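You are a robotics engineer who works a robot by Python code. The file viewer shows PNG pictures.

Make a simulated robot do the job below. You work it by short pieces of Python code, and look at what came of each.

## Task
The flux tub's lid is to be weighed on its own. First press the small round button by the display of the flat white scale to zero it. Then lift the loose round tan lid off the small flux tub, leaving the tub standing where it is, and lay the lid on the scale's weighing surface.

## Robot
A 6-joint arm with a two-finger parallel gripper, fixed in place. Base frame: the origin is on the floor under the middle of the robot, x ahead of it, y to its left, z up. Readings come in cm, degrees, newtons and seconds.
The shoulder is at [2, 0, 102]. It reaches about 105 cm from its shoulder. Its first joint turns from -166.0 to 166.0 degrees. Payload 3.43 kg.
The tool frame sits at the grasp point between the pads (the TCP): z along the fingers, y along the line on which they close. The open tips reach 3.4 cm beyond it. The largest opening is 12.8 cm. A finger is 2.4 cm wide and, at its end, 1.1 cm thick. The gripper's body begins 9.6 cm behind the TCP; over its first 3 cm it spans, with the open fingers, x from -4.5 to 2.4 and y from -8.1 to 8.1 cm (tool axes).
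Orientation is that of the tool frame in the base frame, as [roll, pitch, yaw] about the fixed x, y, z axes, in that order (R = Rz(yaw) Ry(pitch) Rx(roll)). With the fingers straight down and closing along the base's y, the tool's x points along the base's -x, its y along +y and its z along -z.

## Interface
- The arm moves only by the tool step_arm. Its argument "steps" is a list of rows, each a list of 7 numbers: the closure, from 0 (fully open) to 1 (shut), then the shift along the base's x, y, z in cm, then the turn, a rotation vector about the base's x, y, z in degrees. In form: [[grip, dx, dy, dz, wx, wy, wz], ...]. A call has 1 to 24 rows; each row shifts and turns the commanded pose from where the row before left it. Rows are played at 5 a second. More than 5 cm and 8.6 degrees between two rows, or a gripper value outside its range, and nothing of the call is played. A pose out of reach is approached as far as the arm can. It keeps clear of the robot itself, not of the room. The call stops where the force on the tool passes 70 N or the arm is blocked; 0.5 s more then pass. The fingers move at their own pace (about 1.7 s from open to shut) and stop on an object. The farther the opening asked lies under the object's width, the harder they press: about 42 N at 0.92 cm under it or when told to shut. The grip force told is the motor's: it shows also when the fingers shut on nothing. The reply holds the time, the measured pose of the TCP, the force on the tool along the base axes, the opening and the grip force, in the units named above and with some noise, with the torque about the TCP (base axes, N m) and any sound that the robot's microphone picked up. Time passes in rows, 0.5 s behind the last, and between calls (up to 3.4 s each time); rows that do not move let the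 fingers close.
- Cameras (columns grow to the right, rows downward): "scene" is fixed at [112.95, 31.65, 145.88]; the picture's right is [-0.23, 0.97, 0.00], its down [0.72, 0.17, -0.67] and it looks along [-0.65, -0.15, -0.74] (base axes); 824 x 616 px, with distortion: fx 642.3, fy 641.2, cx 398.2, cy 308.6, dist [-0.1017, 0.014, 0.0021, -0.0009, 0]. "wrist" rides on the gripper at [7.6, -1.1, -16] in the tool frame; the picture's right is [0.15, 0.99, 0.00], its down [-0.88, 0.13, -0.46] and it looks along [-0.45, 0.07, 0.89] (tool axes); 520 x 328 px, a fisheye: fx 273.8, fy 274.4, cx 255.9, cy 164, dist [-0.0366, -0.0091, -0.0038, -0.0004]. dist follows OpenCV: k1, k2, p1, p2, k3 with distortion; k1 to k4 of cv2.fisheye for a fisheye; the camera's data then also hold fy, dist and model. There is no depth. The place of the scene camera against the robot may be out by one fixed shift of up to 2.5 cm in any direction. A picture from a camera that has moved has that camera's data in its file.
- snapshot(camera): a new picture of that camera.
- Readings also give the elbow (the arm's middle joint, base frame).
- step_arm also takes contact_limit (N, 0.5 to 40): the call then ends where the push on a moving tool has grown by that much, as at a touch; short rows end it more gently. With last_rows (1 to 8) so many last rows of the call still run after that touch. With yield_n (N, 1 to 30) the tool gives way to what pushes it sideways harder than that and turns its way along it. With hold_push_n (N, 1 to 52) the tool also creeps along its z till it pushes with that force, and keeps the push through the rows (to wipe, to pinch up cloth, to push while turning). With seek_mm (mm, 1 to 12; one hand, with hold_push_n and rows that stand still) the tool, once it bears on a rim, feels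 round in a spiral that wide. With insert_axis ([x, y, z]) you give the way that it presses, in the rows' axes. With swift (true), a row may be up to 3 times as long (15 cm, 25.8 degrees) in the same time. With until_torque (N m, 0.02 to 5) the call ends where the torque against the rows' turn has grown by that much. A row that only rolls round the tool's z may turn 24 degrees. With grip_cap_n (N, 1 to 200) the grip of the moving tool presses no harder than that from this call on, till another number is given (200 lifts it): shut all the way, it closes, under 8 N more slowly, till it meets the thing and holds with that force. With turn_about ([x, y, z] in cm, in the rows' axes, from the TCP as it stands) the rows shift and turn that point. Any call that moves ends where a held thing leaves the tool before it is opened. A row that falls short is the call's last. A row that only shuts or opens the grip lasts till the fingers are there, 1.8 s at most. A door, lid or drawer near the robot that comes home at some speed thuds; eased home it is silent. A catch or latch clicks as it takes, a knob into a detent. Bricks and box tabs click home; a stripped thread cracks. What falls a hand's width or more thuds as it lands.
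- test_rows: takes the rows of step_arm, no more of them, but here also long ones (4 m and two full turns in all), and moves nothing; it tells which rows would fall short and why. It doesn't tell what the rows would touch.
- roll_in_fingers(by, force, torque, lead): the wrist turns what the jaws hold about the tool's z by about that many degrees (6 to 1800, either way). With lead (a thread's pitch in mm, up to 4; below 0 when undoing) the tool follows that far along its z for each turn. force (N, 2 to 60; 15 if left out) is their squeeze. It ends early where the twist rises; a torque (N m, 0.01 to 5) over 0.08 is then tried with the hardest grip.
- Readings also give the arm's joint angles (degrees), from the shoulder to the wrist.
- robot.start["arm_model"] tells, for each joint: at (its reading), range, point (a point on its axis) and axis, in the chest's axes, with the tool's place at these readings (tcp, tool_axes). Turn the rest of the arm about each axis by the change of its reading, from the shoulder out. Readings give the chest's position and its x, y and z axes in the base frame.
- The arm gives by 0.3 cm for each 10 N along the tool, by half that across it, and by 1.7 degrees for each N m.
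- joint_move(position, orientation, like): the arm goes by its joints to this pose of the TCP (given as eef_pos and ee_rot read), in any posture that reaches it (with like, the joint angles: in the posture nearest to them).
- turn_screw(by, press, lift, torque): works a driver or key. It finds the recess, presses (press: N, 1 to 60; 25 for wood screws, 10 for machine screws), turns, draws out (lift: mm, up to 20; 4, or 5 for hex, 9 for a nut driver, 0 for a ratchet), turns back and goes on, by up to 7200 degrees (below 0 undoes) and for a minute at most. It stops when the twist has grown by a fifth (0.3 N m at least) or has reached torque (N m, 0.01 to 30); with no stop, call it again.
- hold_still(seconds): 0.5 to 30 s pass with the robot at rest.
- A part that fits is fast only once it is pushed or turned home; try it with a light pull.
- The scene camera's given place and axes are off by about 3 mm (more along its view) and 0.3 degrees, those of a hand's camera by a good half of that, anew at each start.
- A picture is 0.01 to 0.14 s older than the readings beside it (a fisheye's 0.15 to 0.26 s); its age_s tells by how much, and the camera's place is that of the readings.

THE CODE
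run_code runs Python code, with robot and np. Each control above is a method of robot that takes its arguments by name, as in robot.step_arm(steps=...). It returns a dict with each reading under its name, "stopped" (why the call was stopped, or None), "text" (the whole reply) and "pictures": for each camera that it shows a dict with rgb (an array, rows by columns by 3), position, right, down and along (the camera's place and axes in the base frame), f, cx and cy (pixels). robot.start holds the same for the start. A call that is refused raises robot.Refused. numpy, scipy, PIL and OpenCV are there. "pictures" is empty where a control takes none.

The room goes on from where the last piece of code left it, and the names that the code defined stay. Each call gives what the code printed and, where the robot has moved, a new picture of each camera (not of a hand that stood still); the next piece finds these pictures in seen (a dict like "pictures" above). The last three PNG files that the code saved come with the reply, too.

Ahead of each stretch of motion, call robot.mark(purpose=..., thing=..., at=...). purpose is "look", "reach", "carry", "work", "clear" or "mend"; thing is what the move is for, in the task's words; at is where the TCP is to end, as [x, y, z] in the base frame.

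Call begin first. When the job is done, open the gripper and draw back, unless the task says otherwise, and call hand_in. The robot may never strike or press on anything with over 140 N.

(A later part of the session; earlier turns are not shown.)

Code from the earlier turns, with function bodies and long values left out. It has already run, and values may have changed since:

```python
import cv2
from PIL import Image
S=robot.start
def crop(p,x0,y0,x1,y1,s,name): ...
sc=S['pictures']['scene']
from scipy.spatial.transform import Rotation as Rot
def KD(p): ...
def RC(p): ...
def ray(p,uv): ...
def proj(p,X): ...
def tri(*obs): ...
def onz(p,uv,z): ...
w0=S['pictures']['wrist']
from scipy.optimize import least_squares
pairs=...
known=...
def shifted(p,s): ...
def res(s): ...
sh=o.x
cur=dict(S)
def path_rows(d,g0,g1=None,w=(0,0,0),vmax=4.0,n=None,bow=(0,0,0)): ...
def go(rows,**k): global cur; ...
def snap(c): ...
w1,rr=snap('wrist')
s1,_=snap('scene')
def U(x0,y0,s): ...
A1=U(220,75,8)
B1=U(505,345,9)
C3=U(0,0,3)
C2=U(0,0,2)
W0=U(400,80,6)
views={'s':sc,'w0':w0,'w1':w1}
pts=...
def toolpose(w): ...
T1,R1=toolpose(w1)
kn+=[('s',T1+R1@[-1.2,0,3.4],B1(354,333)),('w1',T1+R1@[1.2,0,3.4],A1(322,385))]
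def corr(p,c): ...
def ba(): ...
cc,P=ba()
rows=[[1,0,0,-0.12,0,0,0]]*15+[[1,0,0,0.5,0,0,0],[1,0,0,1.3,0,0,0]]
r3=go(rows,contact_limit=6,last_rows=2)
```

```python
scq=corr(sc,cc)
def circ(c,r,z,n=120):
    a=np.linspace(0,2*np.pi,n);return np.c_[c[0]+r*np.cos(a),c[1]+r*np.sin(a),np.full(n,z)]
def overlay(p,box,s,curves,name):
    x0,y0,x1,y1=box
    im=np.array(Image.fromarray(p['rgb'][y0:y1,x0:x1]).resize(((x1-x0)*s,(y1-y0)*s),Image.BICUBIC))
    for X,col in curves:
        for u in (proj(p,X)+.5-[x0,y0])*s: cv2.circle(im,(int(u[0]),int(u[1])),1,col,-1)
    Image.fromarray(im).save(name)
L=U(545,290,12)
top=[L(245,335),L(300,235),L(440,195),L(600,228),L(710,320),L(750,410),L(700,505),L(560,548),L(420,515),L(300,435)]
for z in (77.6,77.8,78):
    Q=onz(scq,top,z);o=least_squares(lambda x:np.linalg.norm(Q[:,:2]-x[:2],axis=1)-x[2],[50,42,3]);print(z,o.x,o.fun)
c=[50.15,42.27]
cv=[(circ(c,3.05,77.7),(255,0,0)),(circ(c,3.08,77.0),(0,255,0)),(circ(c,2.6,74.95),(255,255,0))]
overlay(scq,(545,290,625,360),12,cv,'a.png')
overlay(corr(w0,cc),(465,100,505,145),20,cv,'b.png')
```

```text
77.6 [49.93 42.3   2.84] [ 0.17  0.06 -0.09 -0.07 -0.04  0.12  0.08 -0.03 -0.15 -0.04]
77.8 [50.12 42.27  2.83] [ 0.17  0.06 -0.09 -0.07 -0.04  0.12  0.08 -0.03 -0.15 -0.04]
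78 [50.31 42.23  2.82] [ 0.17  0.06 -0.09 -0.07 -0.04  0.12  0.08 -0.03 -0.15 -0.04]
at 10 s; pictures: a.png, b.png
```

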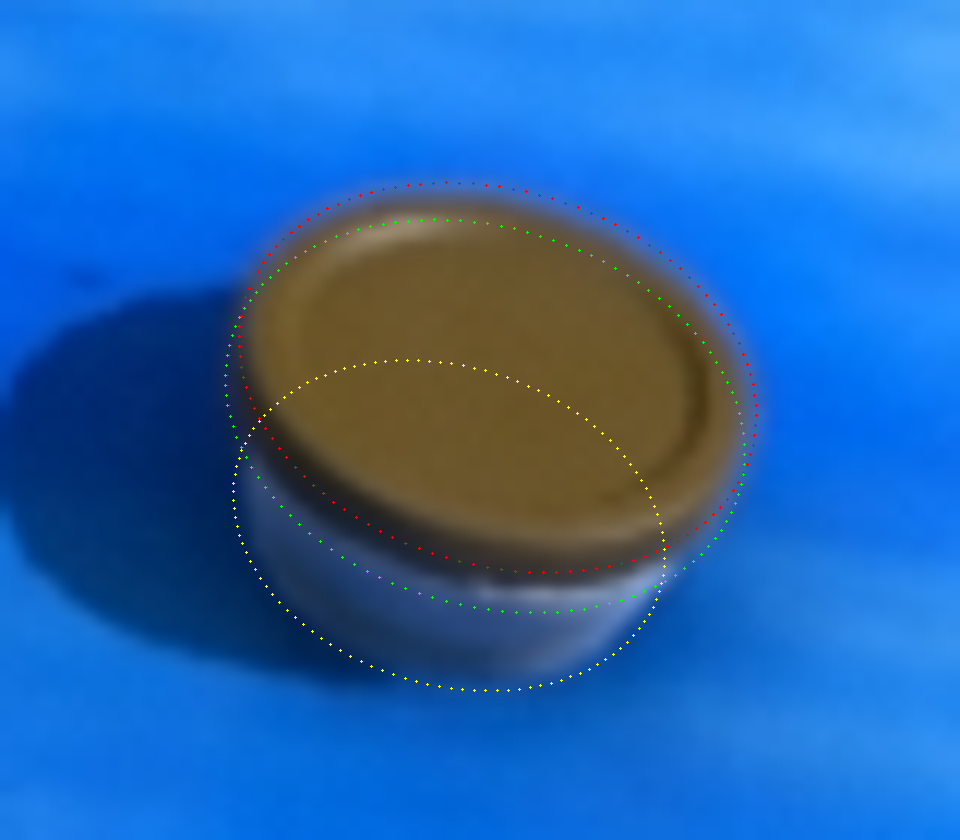

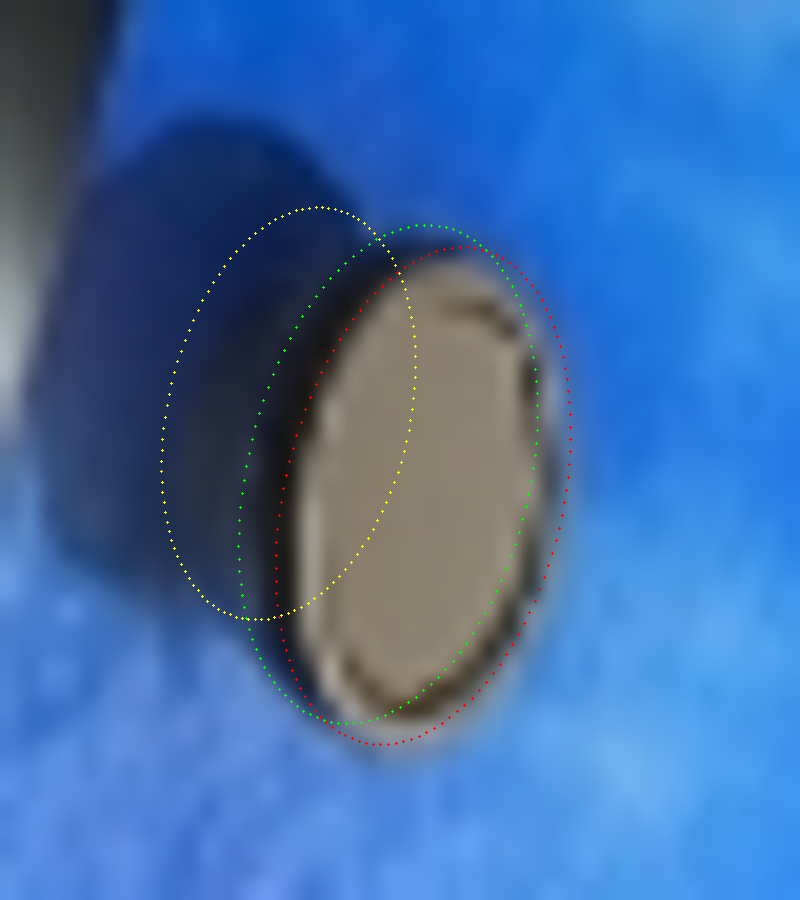

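```python
tgt=np.array([50.2,42.27,84.0])
robot.mark(purpose='reach',thing="flux tub's lid",at=[50.2,42.27,80.6])
r4=go(path_rows(tgt-np.array(cur['eef_pos']),1,0.37,bow=(0,0,2),n=9))
w2,_=snap('wrist');s2,_=snap('scene')
crop(w2,190,80,330,190,8,'a.png');crop(s2,535,270,645,360,10,'b.png')
```

```text
time_s: 12.8
eef_pos: [50.34, 42.29, 84.11]
ee_rot: [-179.9, -0.3, 179.9]
force: [-0.2, -0.5, 0.1]
wrist_torque: [0.0, 0.0, 0.0]
gripper_width: 8.1
gripper_force: 0.0
joint angles: [-41.2, 41.1, 0.0, 84.2, 0.0, 54.9, 41.3]
elbow: [23.86, 19.28, 129.5]
joints allow a turn about the tool's z of: [130.0, -210.0]
chest position: [0.04, 0.06, 101.89]
chest axes: [[1.0, 0.0, -0.0004], [0.0, 1.0, -0.0001], [0.0004, 0.0001, 1.0]]
at 13 s; pictures: scene, wrist, a.png, b.png
```

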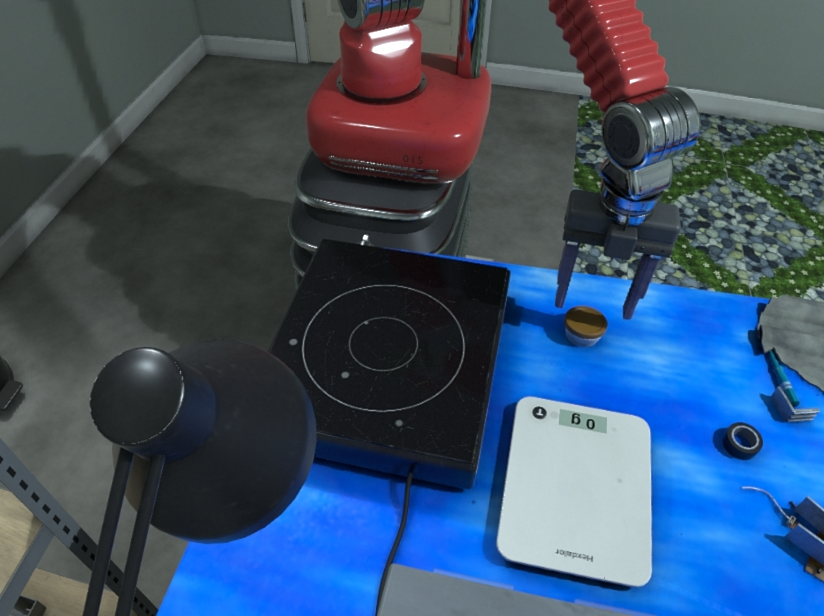

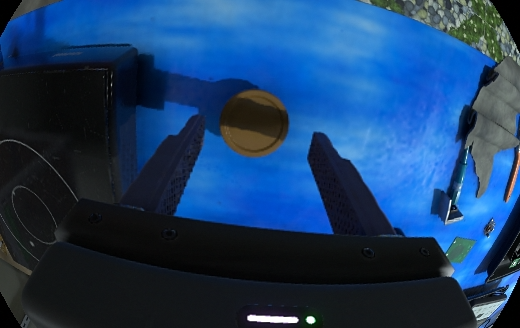

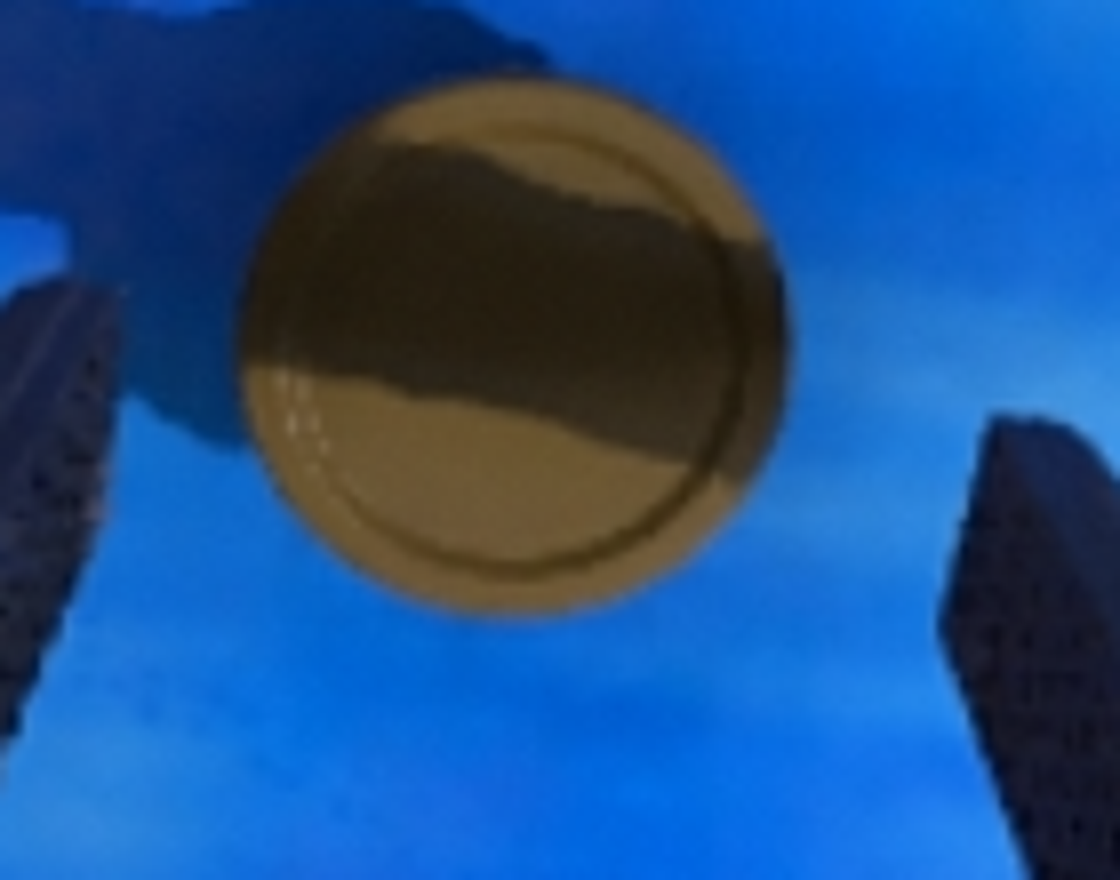

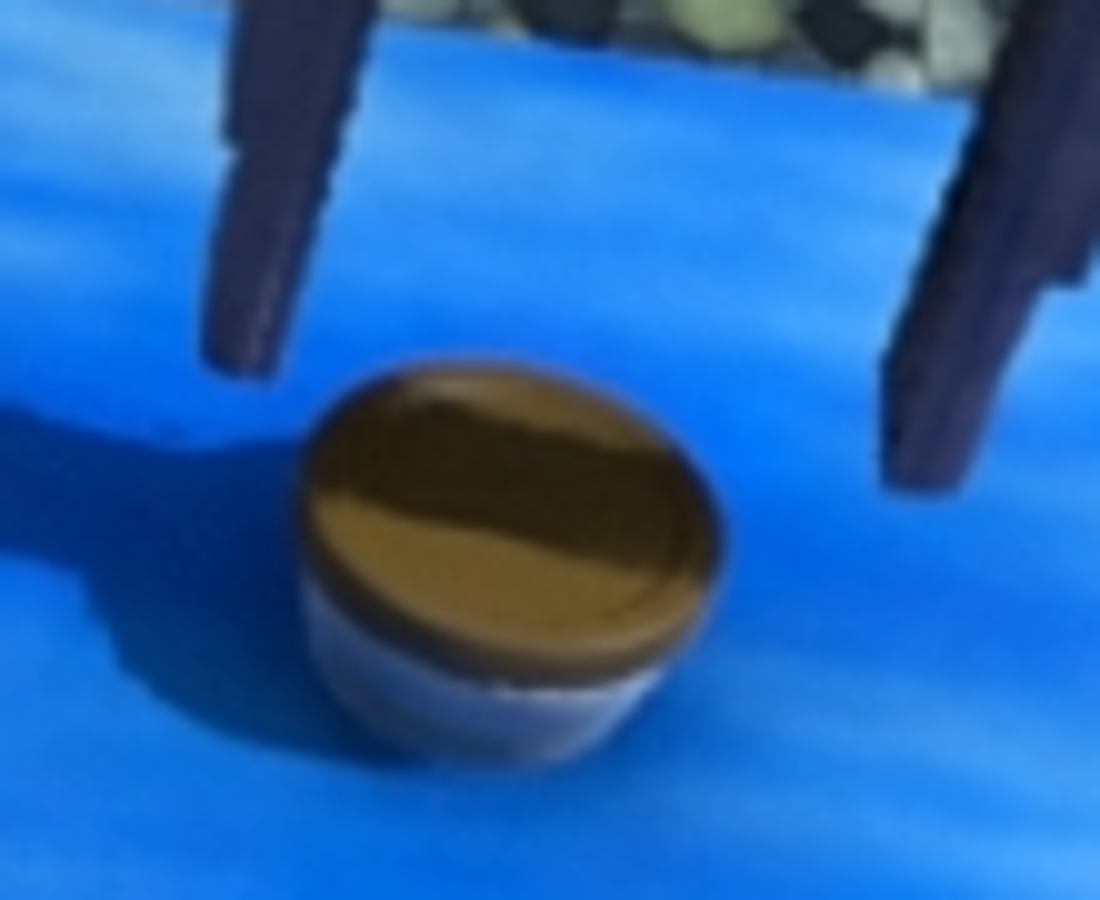

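```python
A2=U(190,80,8);B2=U(535,270,10)
T2,R2=toolpose(w2);print(T2)
views['w2']=w2
kn+=[('s',T2+R2@[-1.2,-4.05,3.4],B2(272,381)),('s',T2+R2@[-1.2,4.05,3.4],B2(882,489)),
('w2',T2+R2@[1.2,4.05,3.4],A2(990,412)),('w2',T2+R2@[-1.2,4.05,3.4],A2(938,628)),('w2',T2+R2@[1.2,-4.05,3.4],A2(125,287))]
cc,P=ba()
scq=corr(sc,cc);w2q=corr(w2,cc);w0q=corr(w0,cc)
rimw=[A2(238,345),A2(270,215),A2(370,115),A2(520,72),A2(660,110),A2(765,228),A2(793,350),A2(755,480),A2(660,578),A2(515,620),A2(380,588),A2(275,485)]
far=[L(240,335),L(297,232),L(440,188),L(603,224),L(714,316),L(755,410)]
near=[L(250,440),L(330,525),L(440,576),L(560,589),L(670,562)]
def f(x):
    cx,cy,r,zt,zb=x;o=[]
    for p,uv,z in((w2q,rimw[5:]+rimw[:1],zt),(w2q,rimw[1:5],zb),(scq,far,zt),(scq,near,zb)):
        Q=onz(p,uv,z);o+=list(np.hypot(Q[:,0]-cx,Q[:,1]-cy)-r)
    return o
o=least_squares(f,[50.2,42.3,2.9,77.8,77.2]);print(o.x,o.fun)
cx,cy,r,zt,zb=o.x
cv=[(circ((cx,cy),r,zt),(255,0,0)),(circ((cx,cy),r,zb),(0,255,0)),(circ((cx,cy),2.35,74.95),(255,255,0))]
overlay(scq,(545,290,625,360),12,cv,'a.png');overlay(w2q,(190,80,330,190),8,cv,'b.png');overlay(w0q,(465,100,505,145),20,cv,'c.png')
```

```text
[50.29 42.37 84.12]
[ 0.72 -1.48 -0.08 -0.08 -0.21  0.11 -0.15 -0.09  0.14  0.03  0.23 -0.09] rms 0.5355155974565357 [-1.24  0.2  -0.58  0.52  1.06  0.26  0.45 -0.34  2.34 -0.17  0.   -0.38
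  0.38  0.36 -1.33 -0.15 -0.62 -0.43 -1.11  0.78  0.27 -0.41]
button [66.39 37.07 76.76] [0.05 0.05 0.11]
Tjoint [66.82 37.09 77.02] [0.05 0.05 0.12]
spot1 [66.28 38.96 76.69] [0.05 0.05 0.12]
spot2 [66.79 46.57 76.66] [0.05 0.06 0.12]
spot3 [73.81 47.34 76.68] [0.06 0.06 0.12]
d1 [65.21 39.62 76.67] [0.05 0.05 0.11]
d2 [65.23 45.61 76.7 ] [0.05 0.06 0.12]
d3 [67.64 45.62 76.76] [0.05 0.05 0.12]
d4 [67.6  39.65 76.75] [0.05 0.05 0.11]
zero [66.64 43.61 76.69] [0.05 0.05 0.12]
tspot [60.86 39.69 74.84] [0.06 0.05 0.14]
tspot2 [79.33 30.82 74.95] [0.07 0.06 0.11]
h1 [65.94  4.63 81.43] [0.06 0.06 0.08]
h2 [60.67 12.92 81.48] [0.05 0.06 0.08]
h3 [69.49 12.7  81.44] [0.06 0.07 0.09]
h4 [74.7  20.72 81.41] [0.06 0.06 0.09]
lid [50.11 42.19 77.59] [0.09 0.08 0.13]
[50.31 42.12  3.02 77.72 77.39] [-0.02 -0.06 -0.07 -0.01  0.05  0.06 -0.01 -0.03  0.02  0.01  0.05  0.04
 -0.04 -0.03 -0.02  0.   -0.01  0.06  0.02 -0.01 -0.03 -0.03  0.05]
at 13 s; pictures: a.png, b.png, c.png
```

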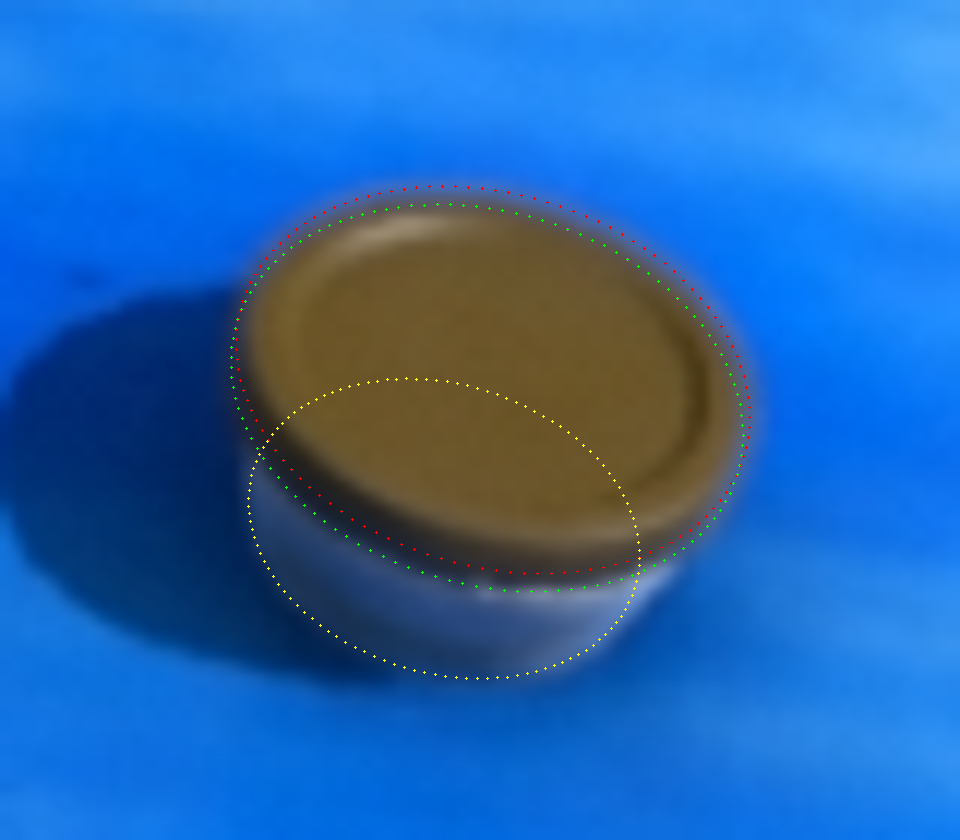

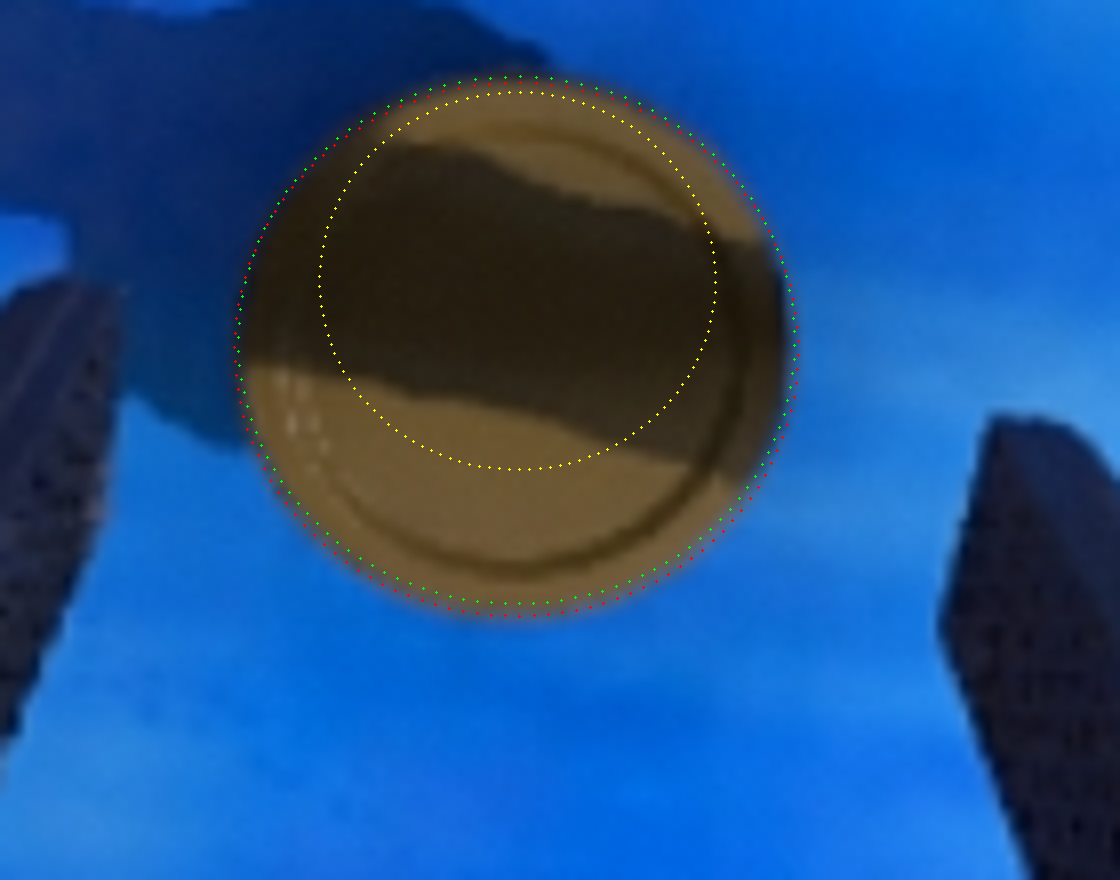

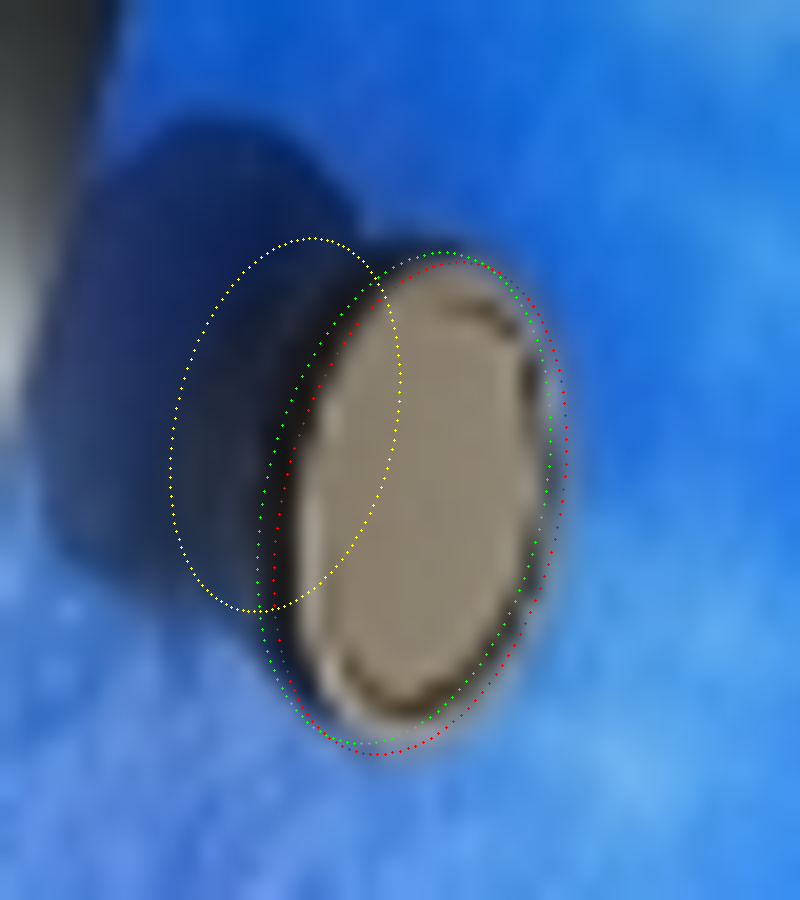

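```python
robot.mark(purpose='reach',thing="flux tub's lid",at=[50.3,42.17,80.65])
rows=path_rows([0,-0.17,-3.46],0.37,0.43,n=5)+[[1,0,0,0,0,0,0]]
r5=go(rows,grip_cap_n=7.5)
w3,_=snap('wrist');s3,_=snap('scene')
crop(w3,190,80,330,190,8,'a.png');crop(s3,535,270,645,360,10,'b.png')
```

```text
time_s: 15.4
eef_pos: [50.29, 42.11, 80.79]
ee_rot: [-179.9, -0.2, 179.9]
force: [-0.2, -0.3, -0.6]
wrist_torque: [0.01, 0.04, 0.0]
gripper_width: 6.15
gripper_force: 10.6
joint angles: [-41.2, 43.6, 0.0, 85.2, 0.0, 51.4, 41.3]
elbow: [24.81, 19.89, 128.09]
joints allow a turn about the tool's z of: [130.0, -210.0]
chest position: [0.04, 0.06, 101.89]
chest axes: [[1.0, 0.0, -0.0004], [0.0, 1.0, -0.0001], [0.0004, 0.0001, 1.0]]
at 15 s; pictures: scene, wrist, a.png, b.png
```

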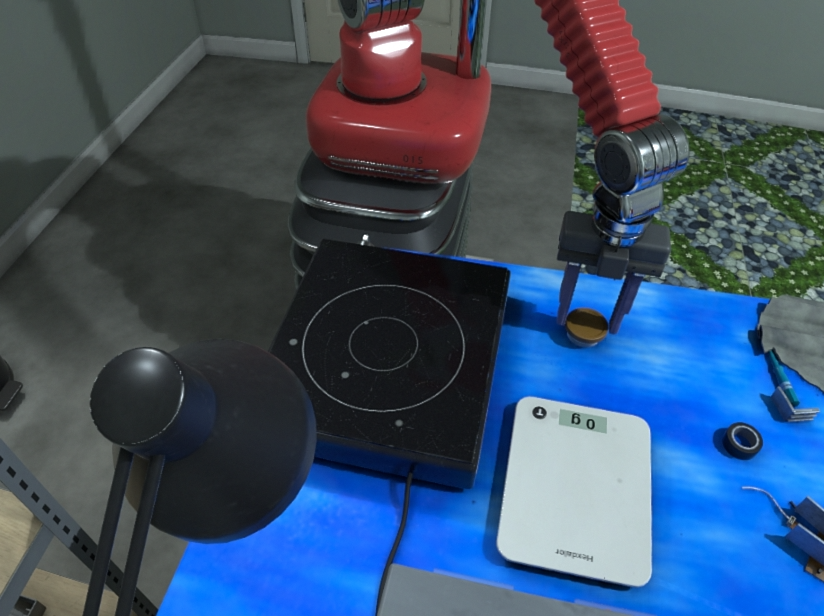

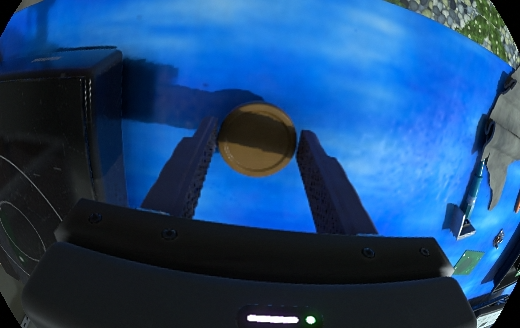

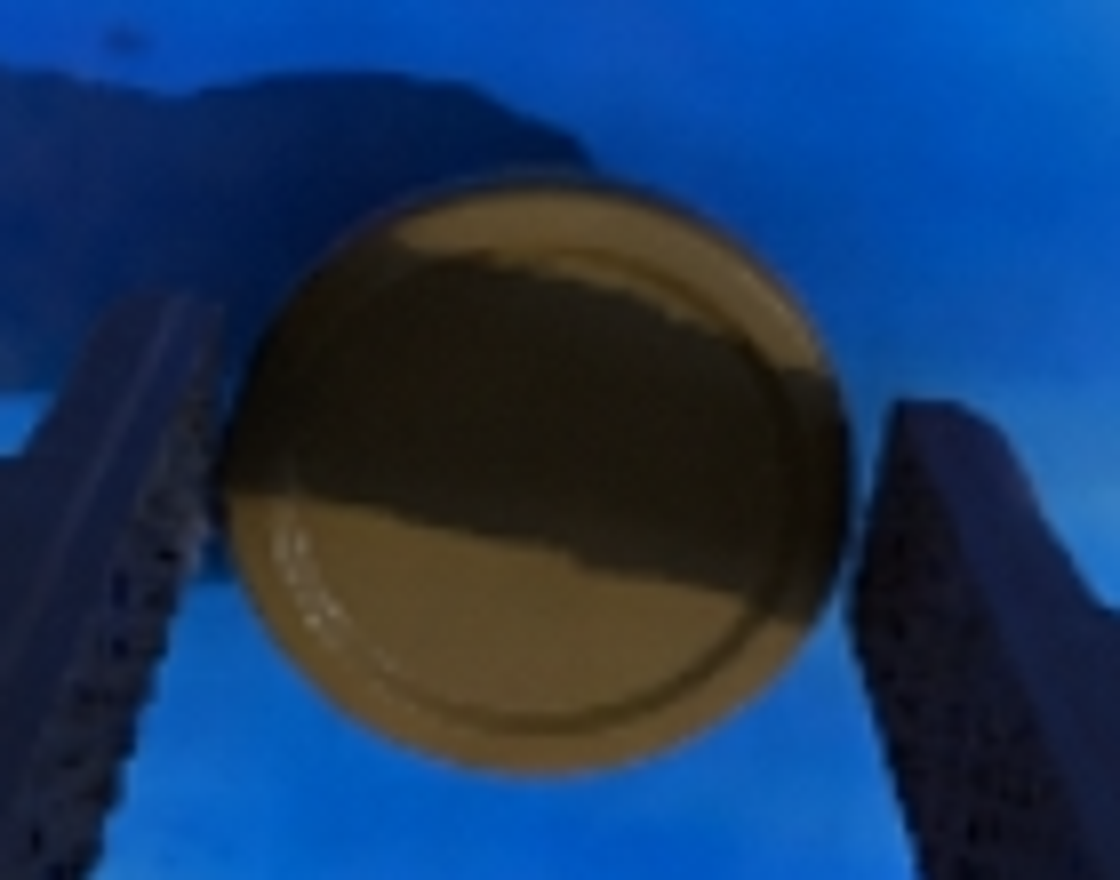

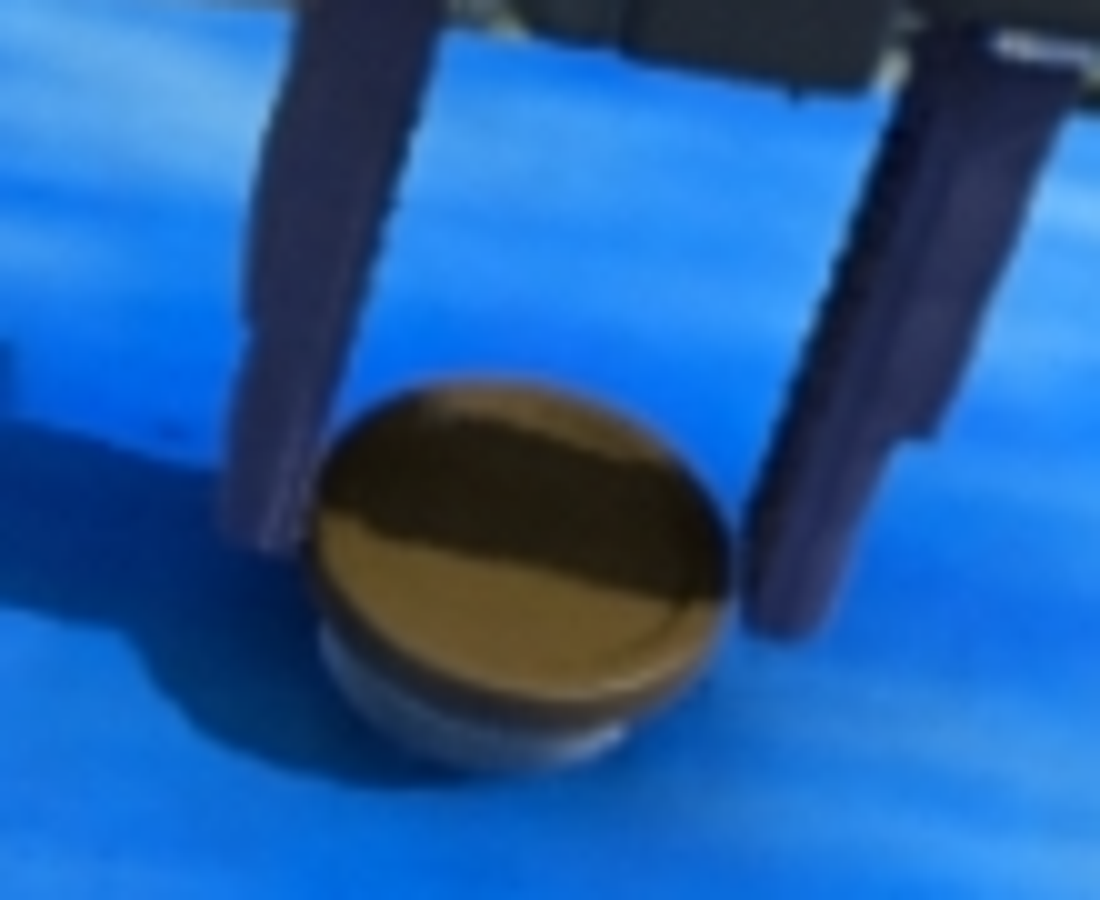

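```python
w3,rr=snap('wrist');s3,_=snap('scene')
print({k:v for k,v in rr.items() if k!='pictures'})
print(toolpose(w3)[0])
overlay(corr(w3,cc),(190,80,330,190),8,cv,'a.png');overlay(corr(s3,cc),(535,270,645,360),10,cv,'b.png')
```

```text
{'stopped': None, 'text': 'taken', 'taken': ''}
[50.31 42.35 80.88]
at 15 s; pictures: a.png, b.png
```

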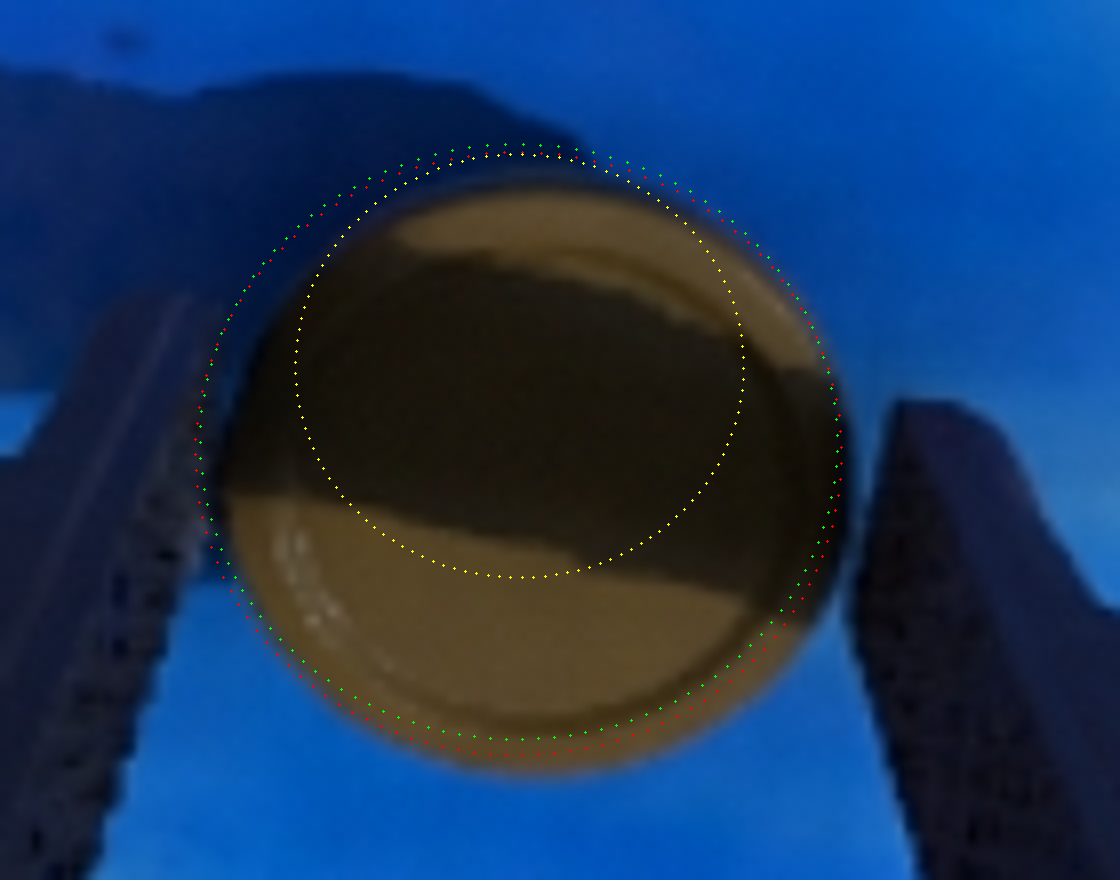

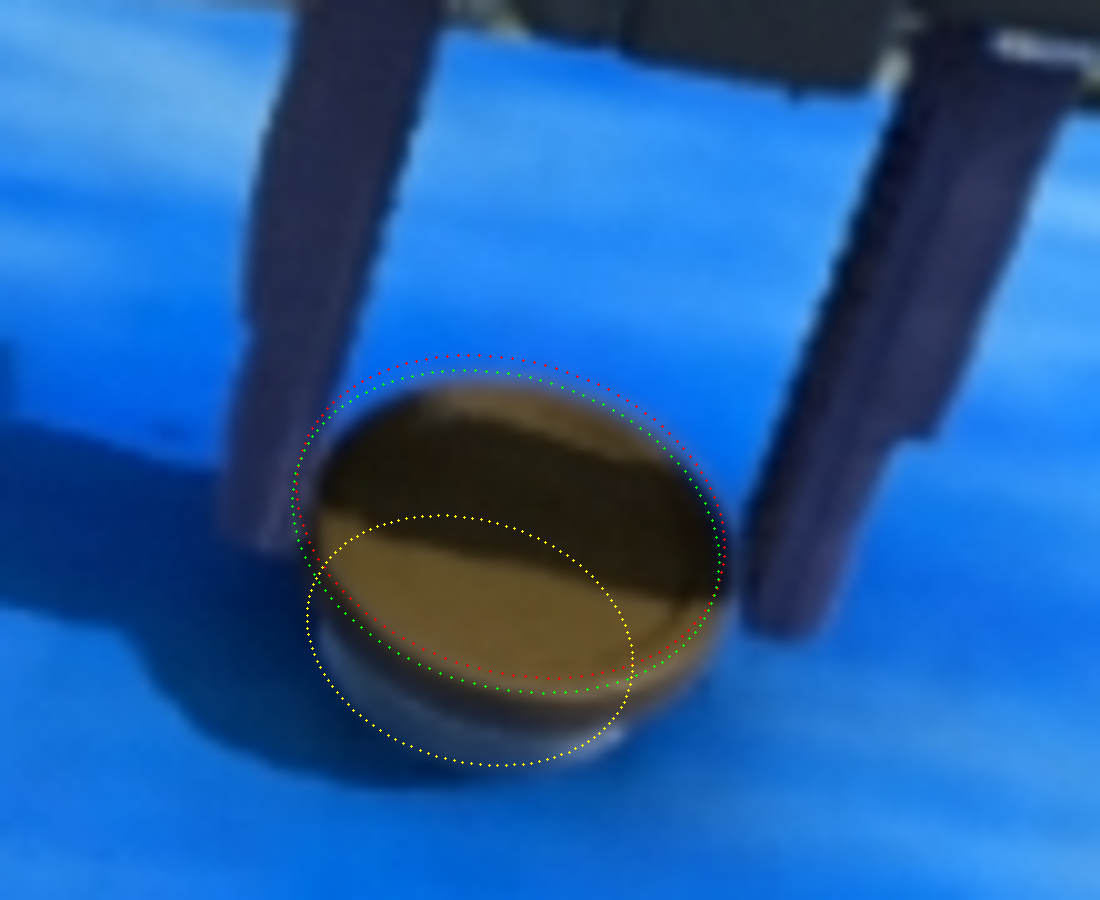

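```python
h=robot.hold_still(seconds=0.5);print(h['text'])
ws=[snap('wrist')[0] for i in range(4)];ss=[snap('scene')[0] for i in range(4)]
for w in ws: print(toolpose(w)[0])
def avg(l):
    q=dict(l[0]);q['rgb']=np.mean([p['rgb'] for p in l],0).astype(np.uint8)
    for k in('position','right','down','along'): q[k]=np.mean([p[k] for p in l],0)
    return q
def bright(p,g=0.6):
    q=dict(p);q['rgb']=(255*(p['rgb']/255.)**g).astype(np.uint8);return q
w3=avg(ws);s3=avg(ss)
T3,R3=toolpose(w3)
def tips(T,R,wd):
    out=[]
    for sg in(-1,1):
        c=np.array([[1.2,sg*wd/2,3.4],[-1.2,sg*wd/2,3.4],[-1.2,sg*(wd/2+1.1),3.4],[1.2,sg*(wd/2+1.1),3.4],[1.2,sg*wd/2,3.4]])
        out.append((np.vstack([np.linspace(c[i],c[i+1],15) for i in range(4)])@R.T+T,(255,255,255)))
    return out
overlay(corr(bright(w3),cc),(190,80,330,190),8,tips(T3,R3,h['gripper_width']),'a.png');overlay(corr(bright(s3),cc),(535,270,645,360),10,tips(T3,R3,h['gripper_width']),'b.png')
crop(bright(s2),535,270,645,360,10,'c.png')
```

```text
time_s: 15.9
eef_pos: [50.29, 42.11, 80.79]
ee_rot: [-179.9, -0.2, 179.9]
force: [0.5, 0.2, -0.4]
mean force: [-0.04, 0.13, -0.19]
wrist_torque: [0.0, 0.03, 0.01]
gripper_width: 6.15
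gripper_force: 10.6
joint angles: [-41.2, 43.6, 0.0, 85.2, 0.0, 51.4, 41.3]
elbow: [24.81, 19.89, 128.09]
chest position: [0.04, 0.06, 101.89]
chest axes: [[1.0, 0.0, -0.0004], [0.0, 1.0, -0.0001], [0.0004, 0.0001, 1.0]]
[50.3  42.35 80.88]
[50.3  42.35 80.88]
[50.3  42.35 80.88]
[50.3  42.35 80.88]
at 16 s; pictures: scene, wrist, a.png, b.png, c.png
```

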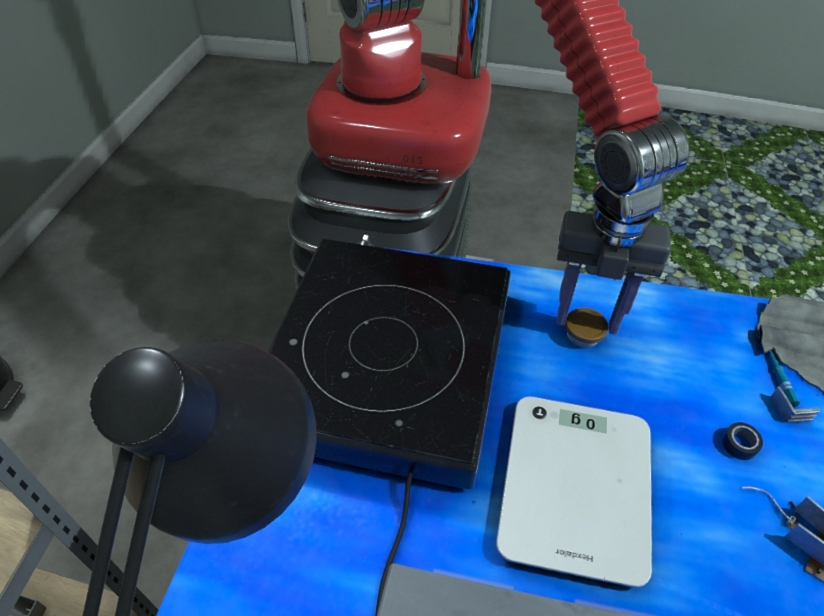

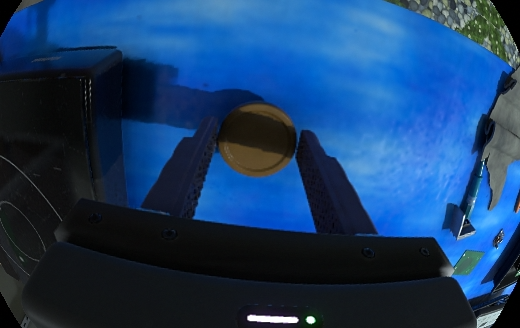

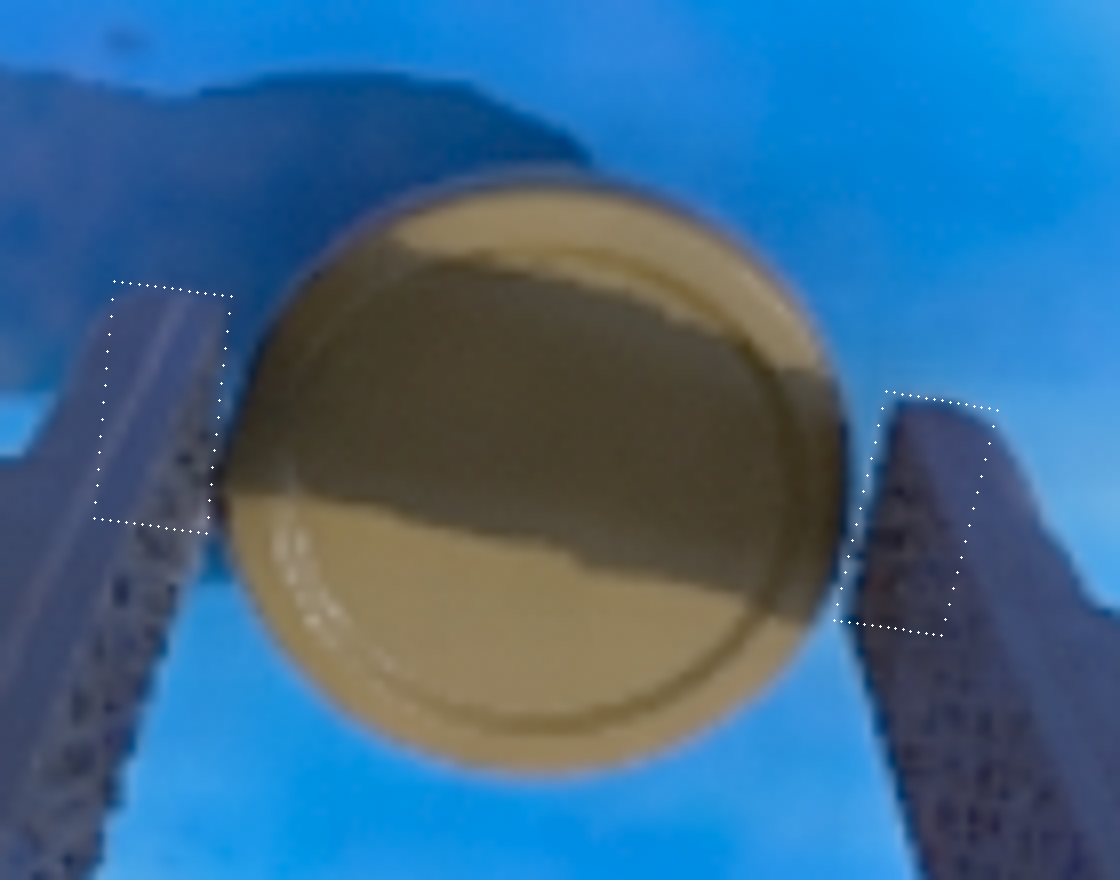

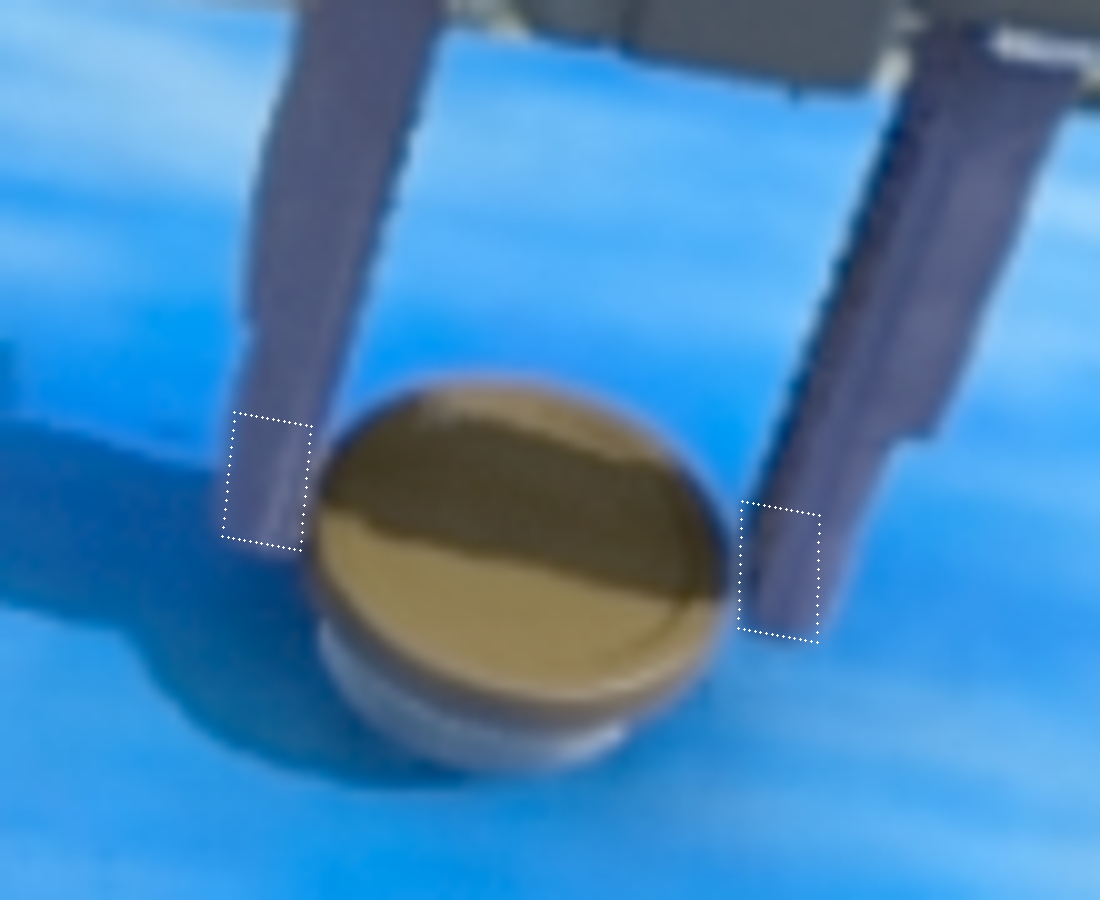

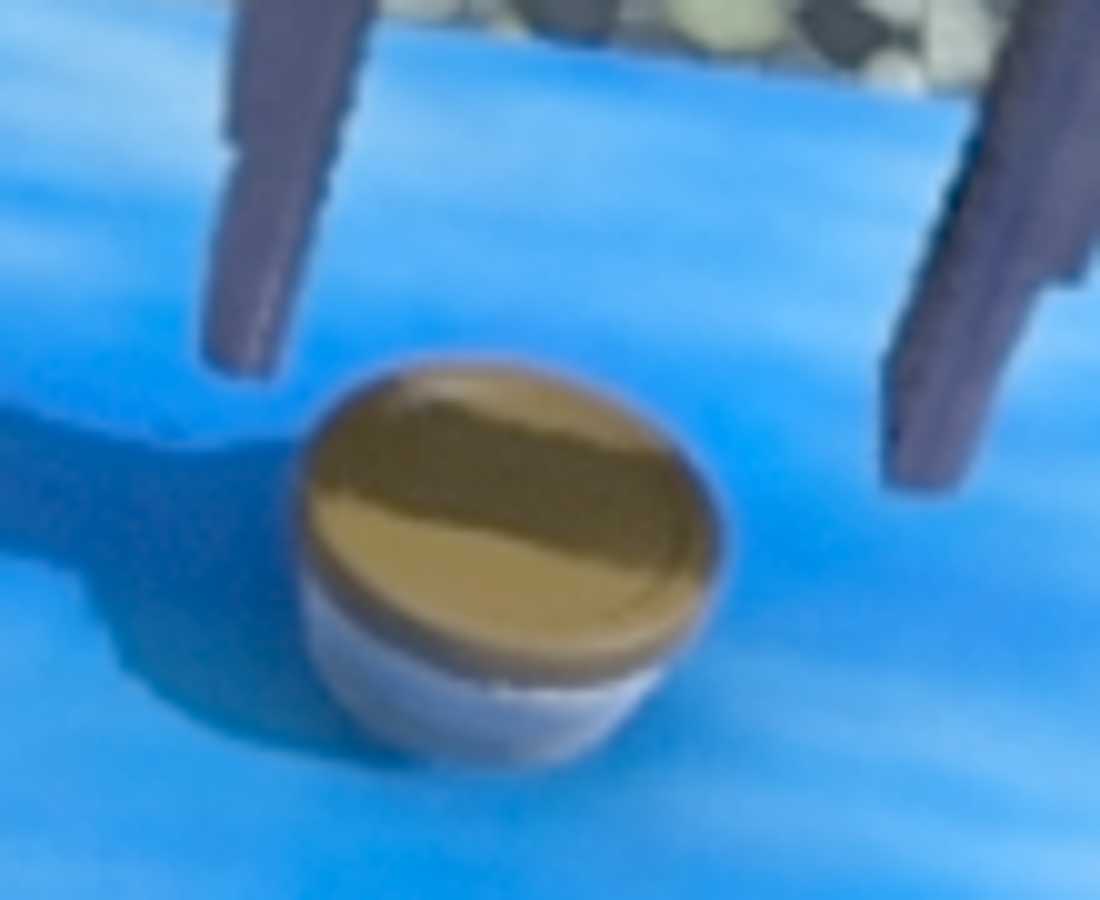

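```python
robot.mark(purpose='carry',thing="flux tub's lid",at=[50.3,42.15,82.6])
r6=go(path_rows([0,0,1.8],1,n=6))
w4=avg([snap('wrist')[0] for i in range(3)]);s4=avg([snap('scene')[0] for i in range(3)])
crop(bright(w4),190,80,330,190,8,'a.png');crop(bright(s4),535,270,645,360,10,'b.png')
```

```text
time_s: 17.4
eef_pos: [50.24, 42.17, 82.59]
ee_rot: [-179.9, -0.2, 179.9]
force: [-0.2, -0.5, -0.1]
wrist_torque: [0.03, 0.01, 0.05]
gripper_width: 6.15
gripper_force: 10.5
joint angles: [-41.2, 42.1, 0.0, 85.1, 0.0, 53.0, 41.3]
elbow: [24.47, 19.29, 128.78]
joints allow a turn about the tool's z of: [130.0, -210.0]
chest position: [0.04, 0.06, 101.89]
chest axes: [[1.0, 0.0, -0.0004], [0.0, 1.0, -0.0001], [0.0004, 0.0001, 1.0]]
at 17 s; pictures: scene, wrist, a.png, b.png
```

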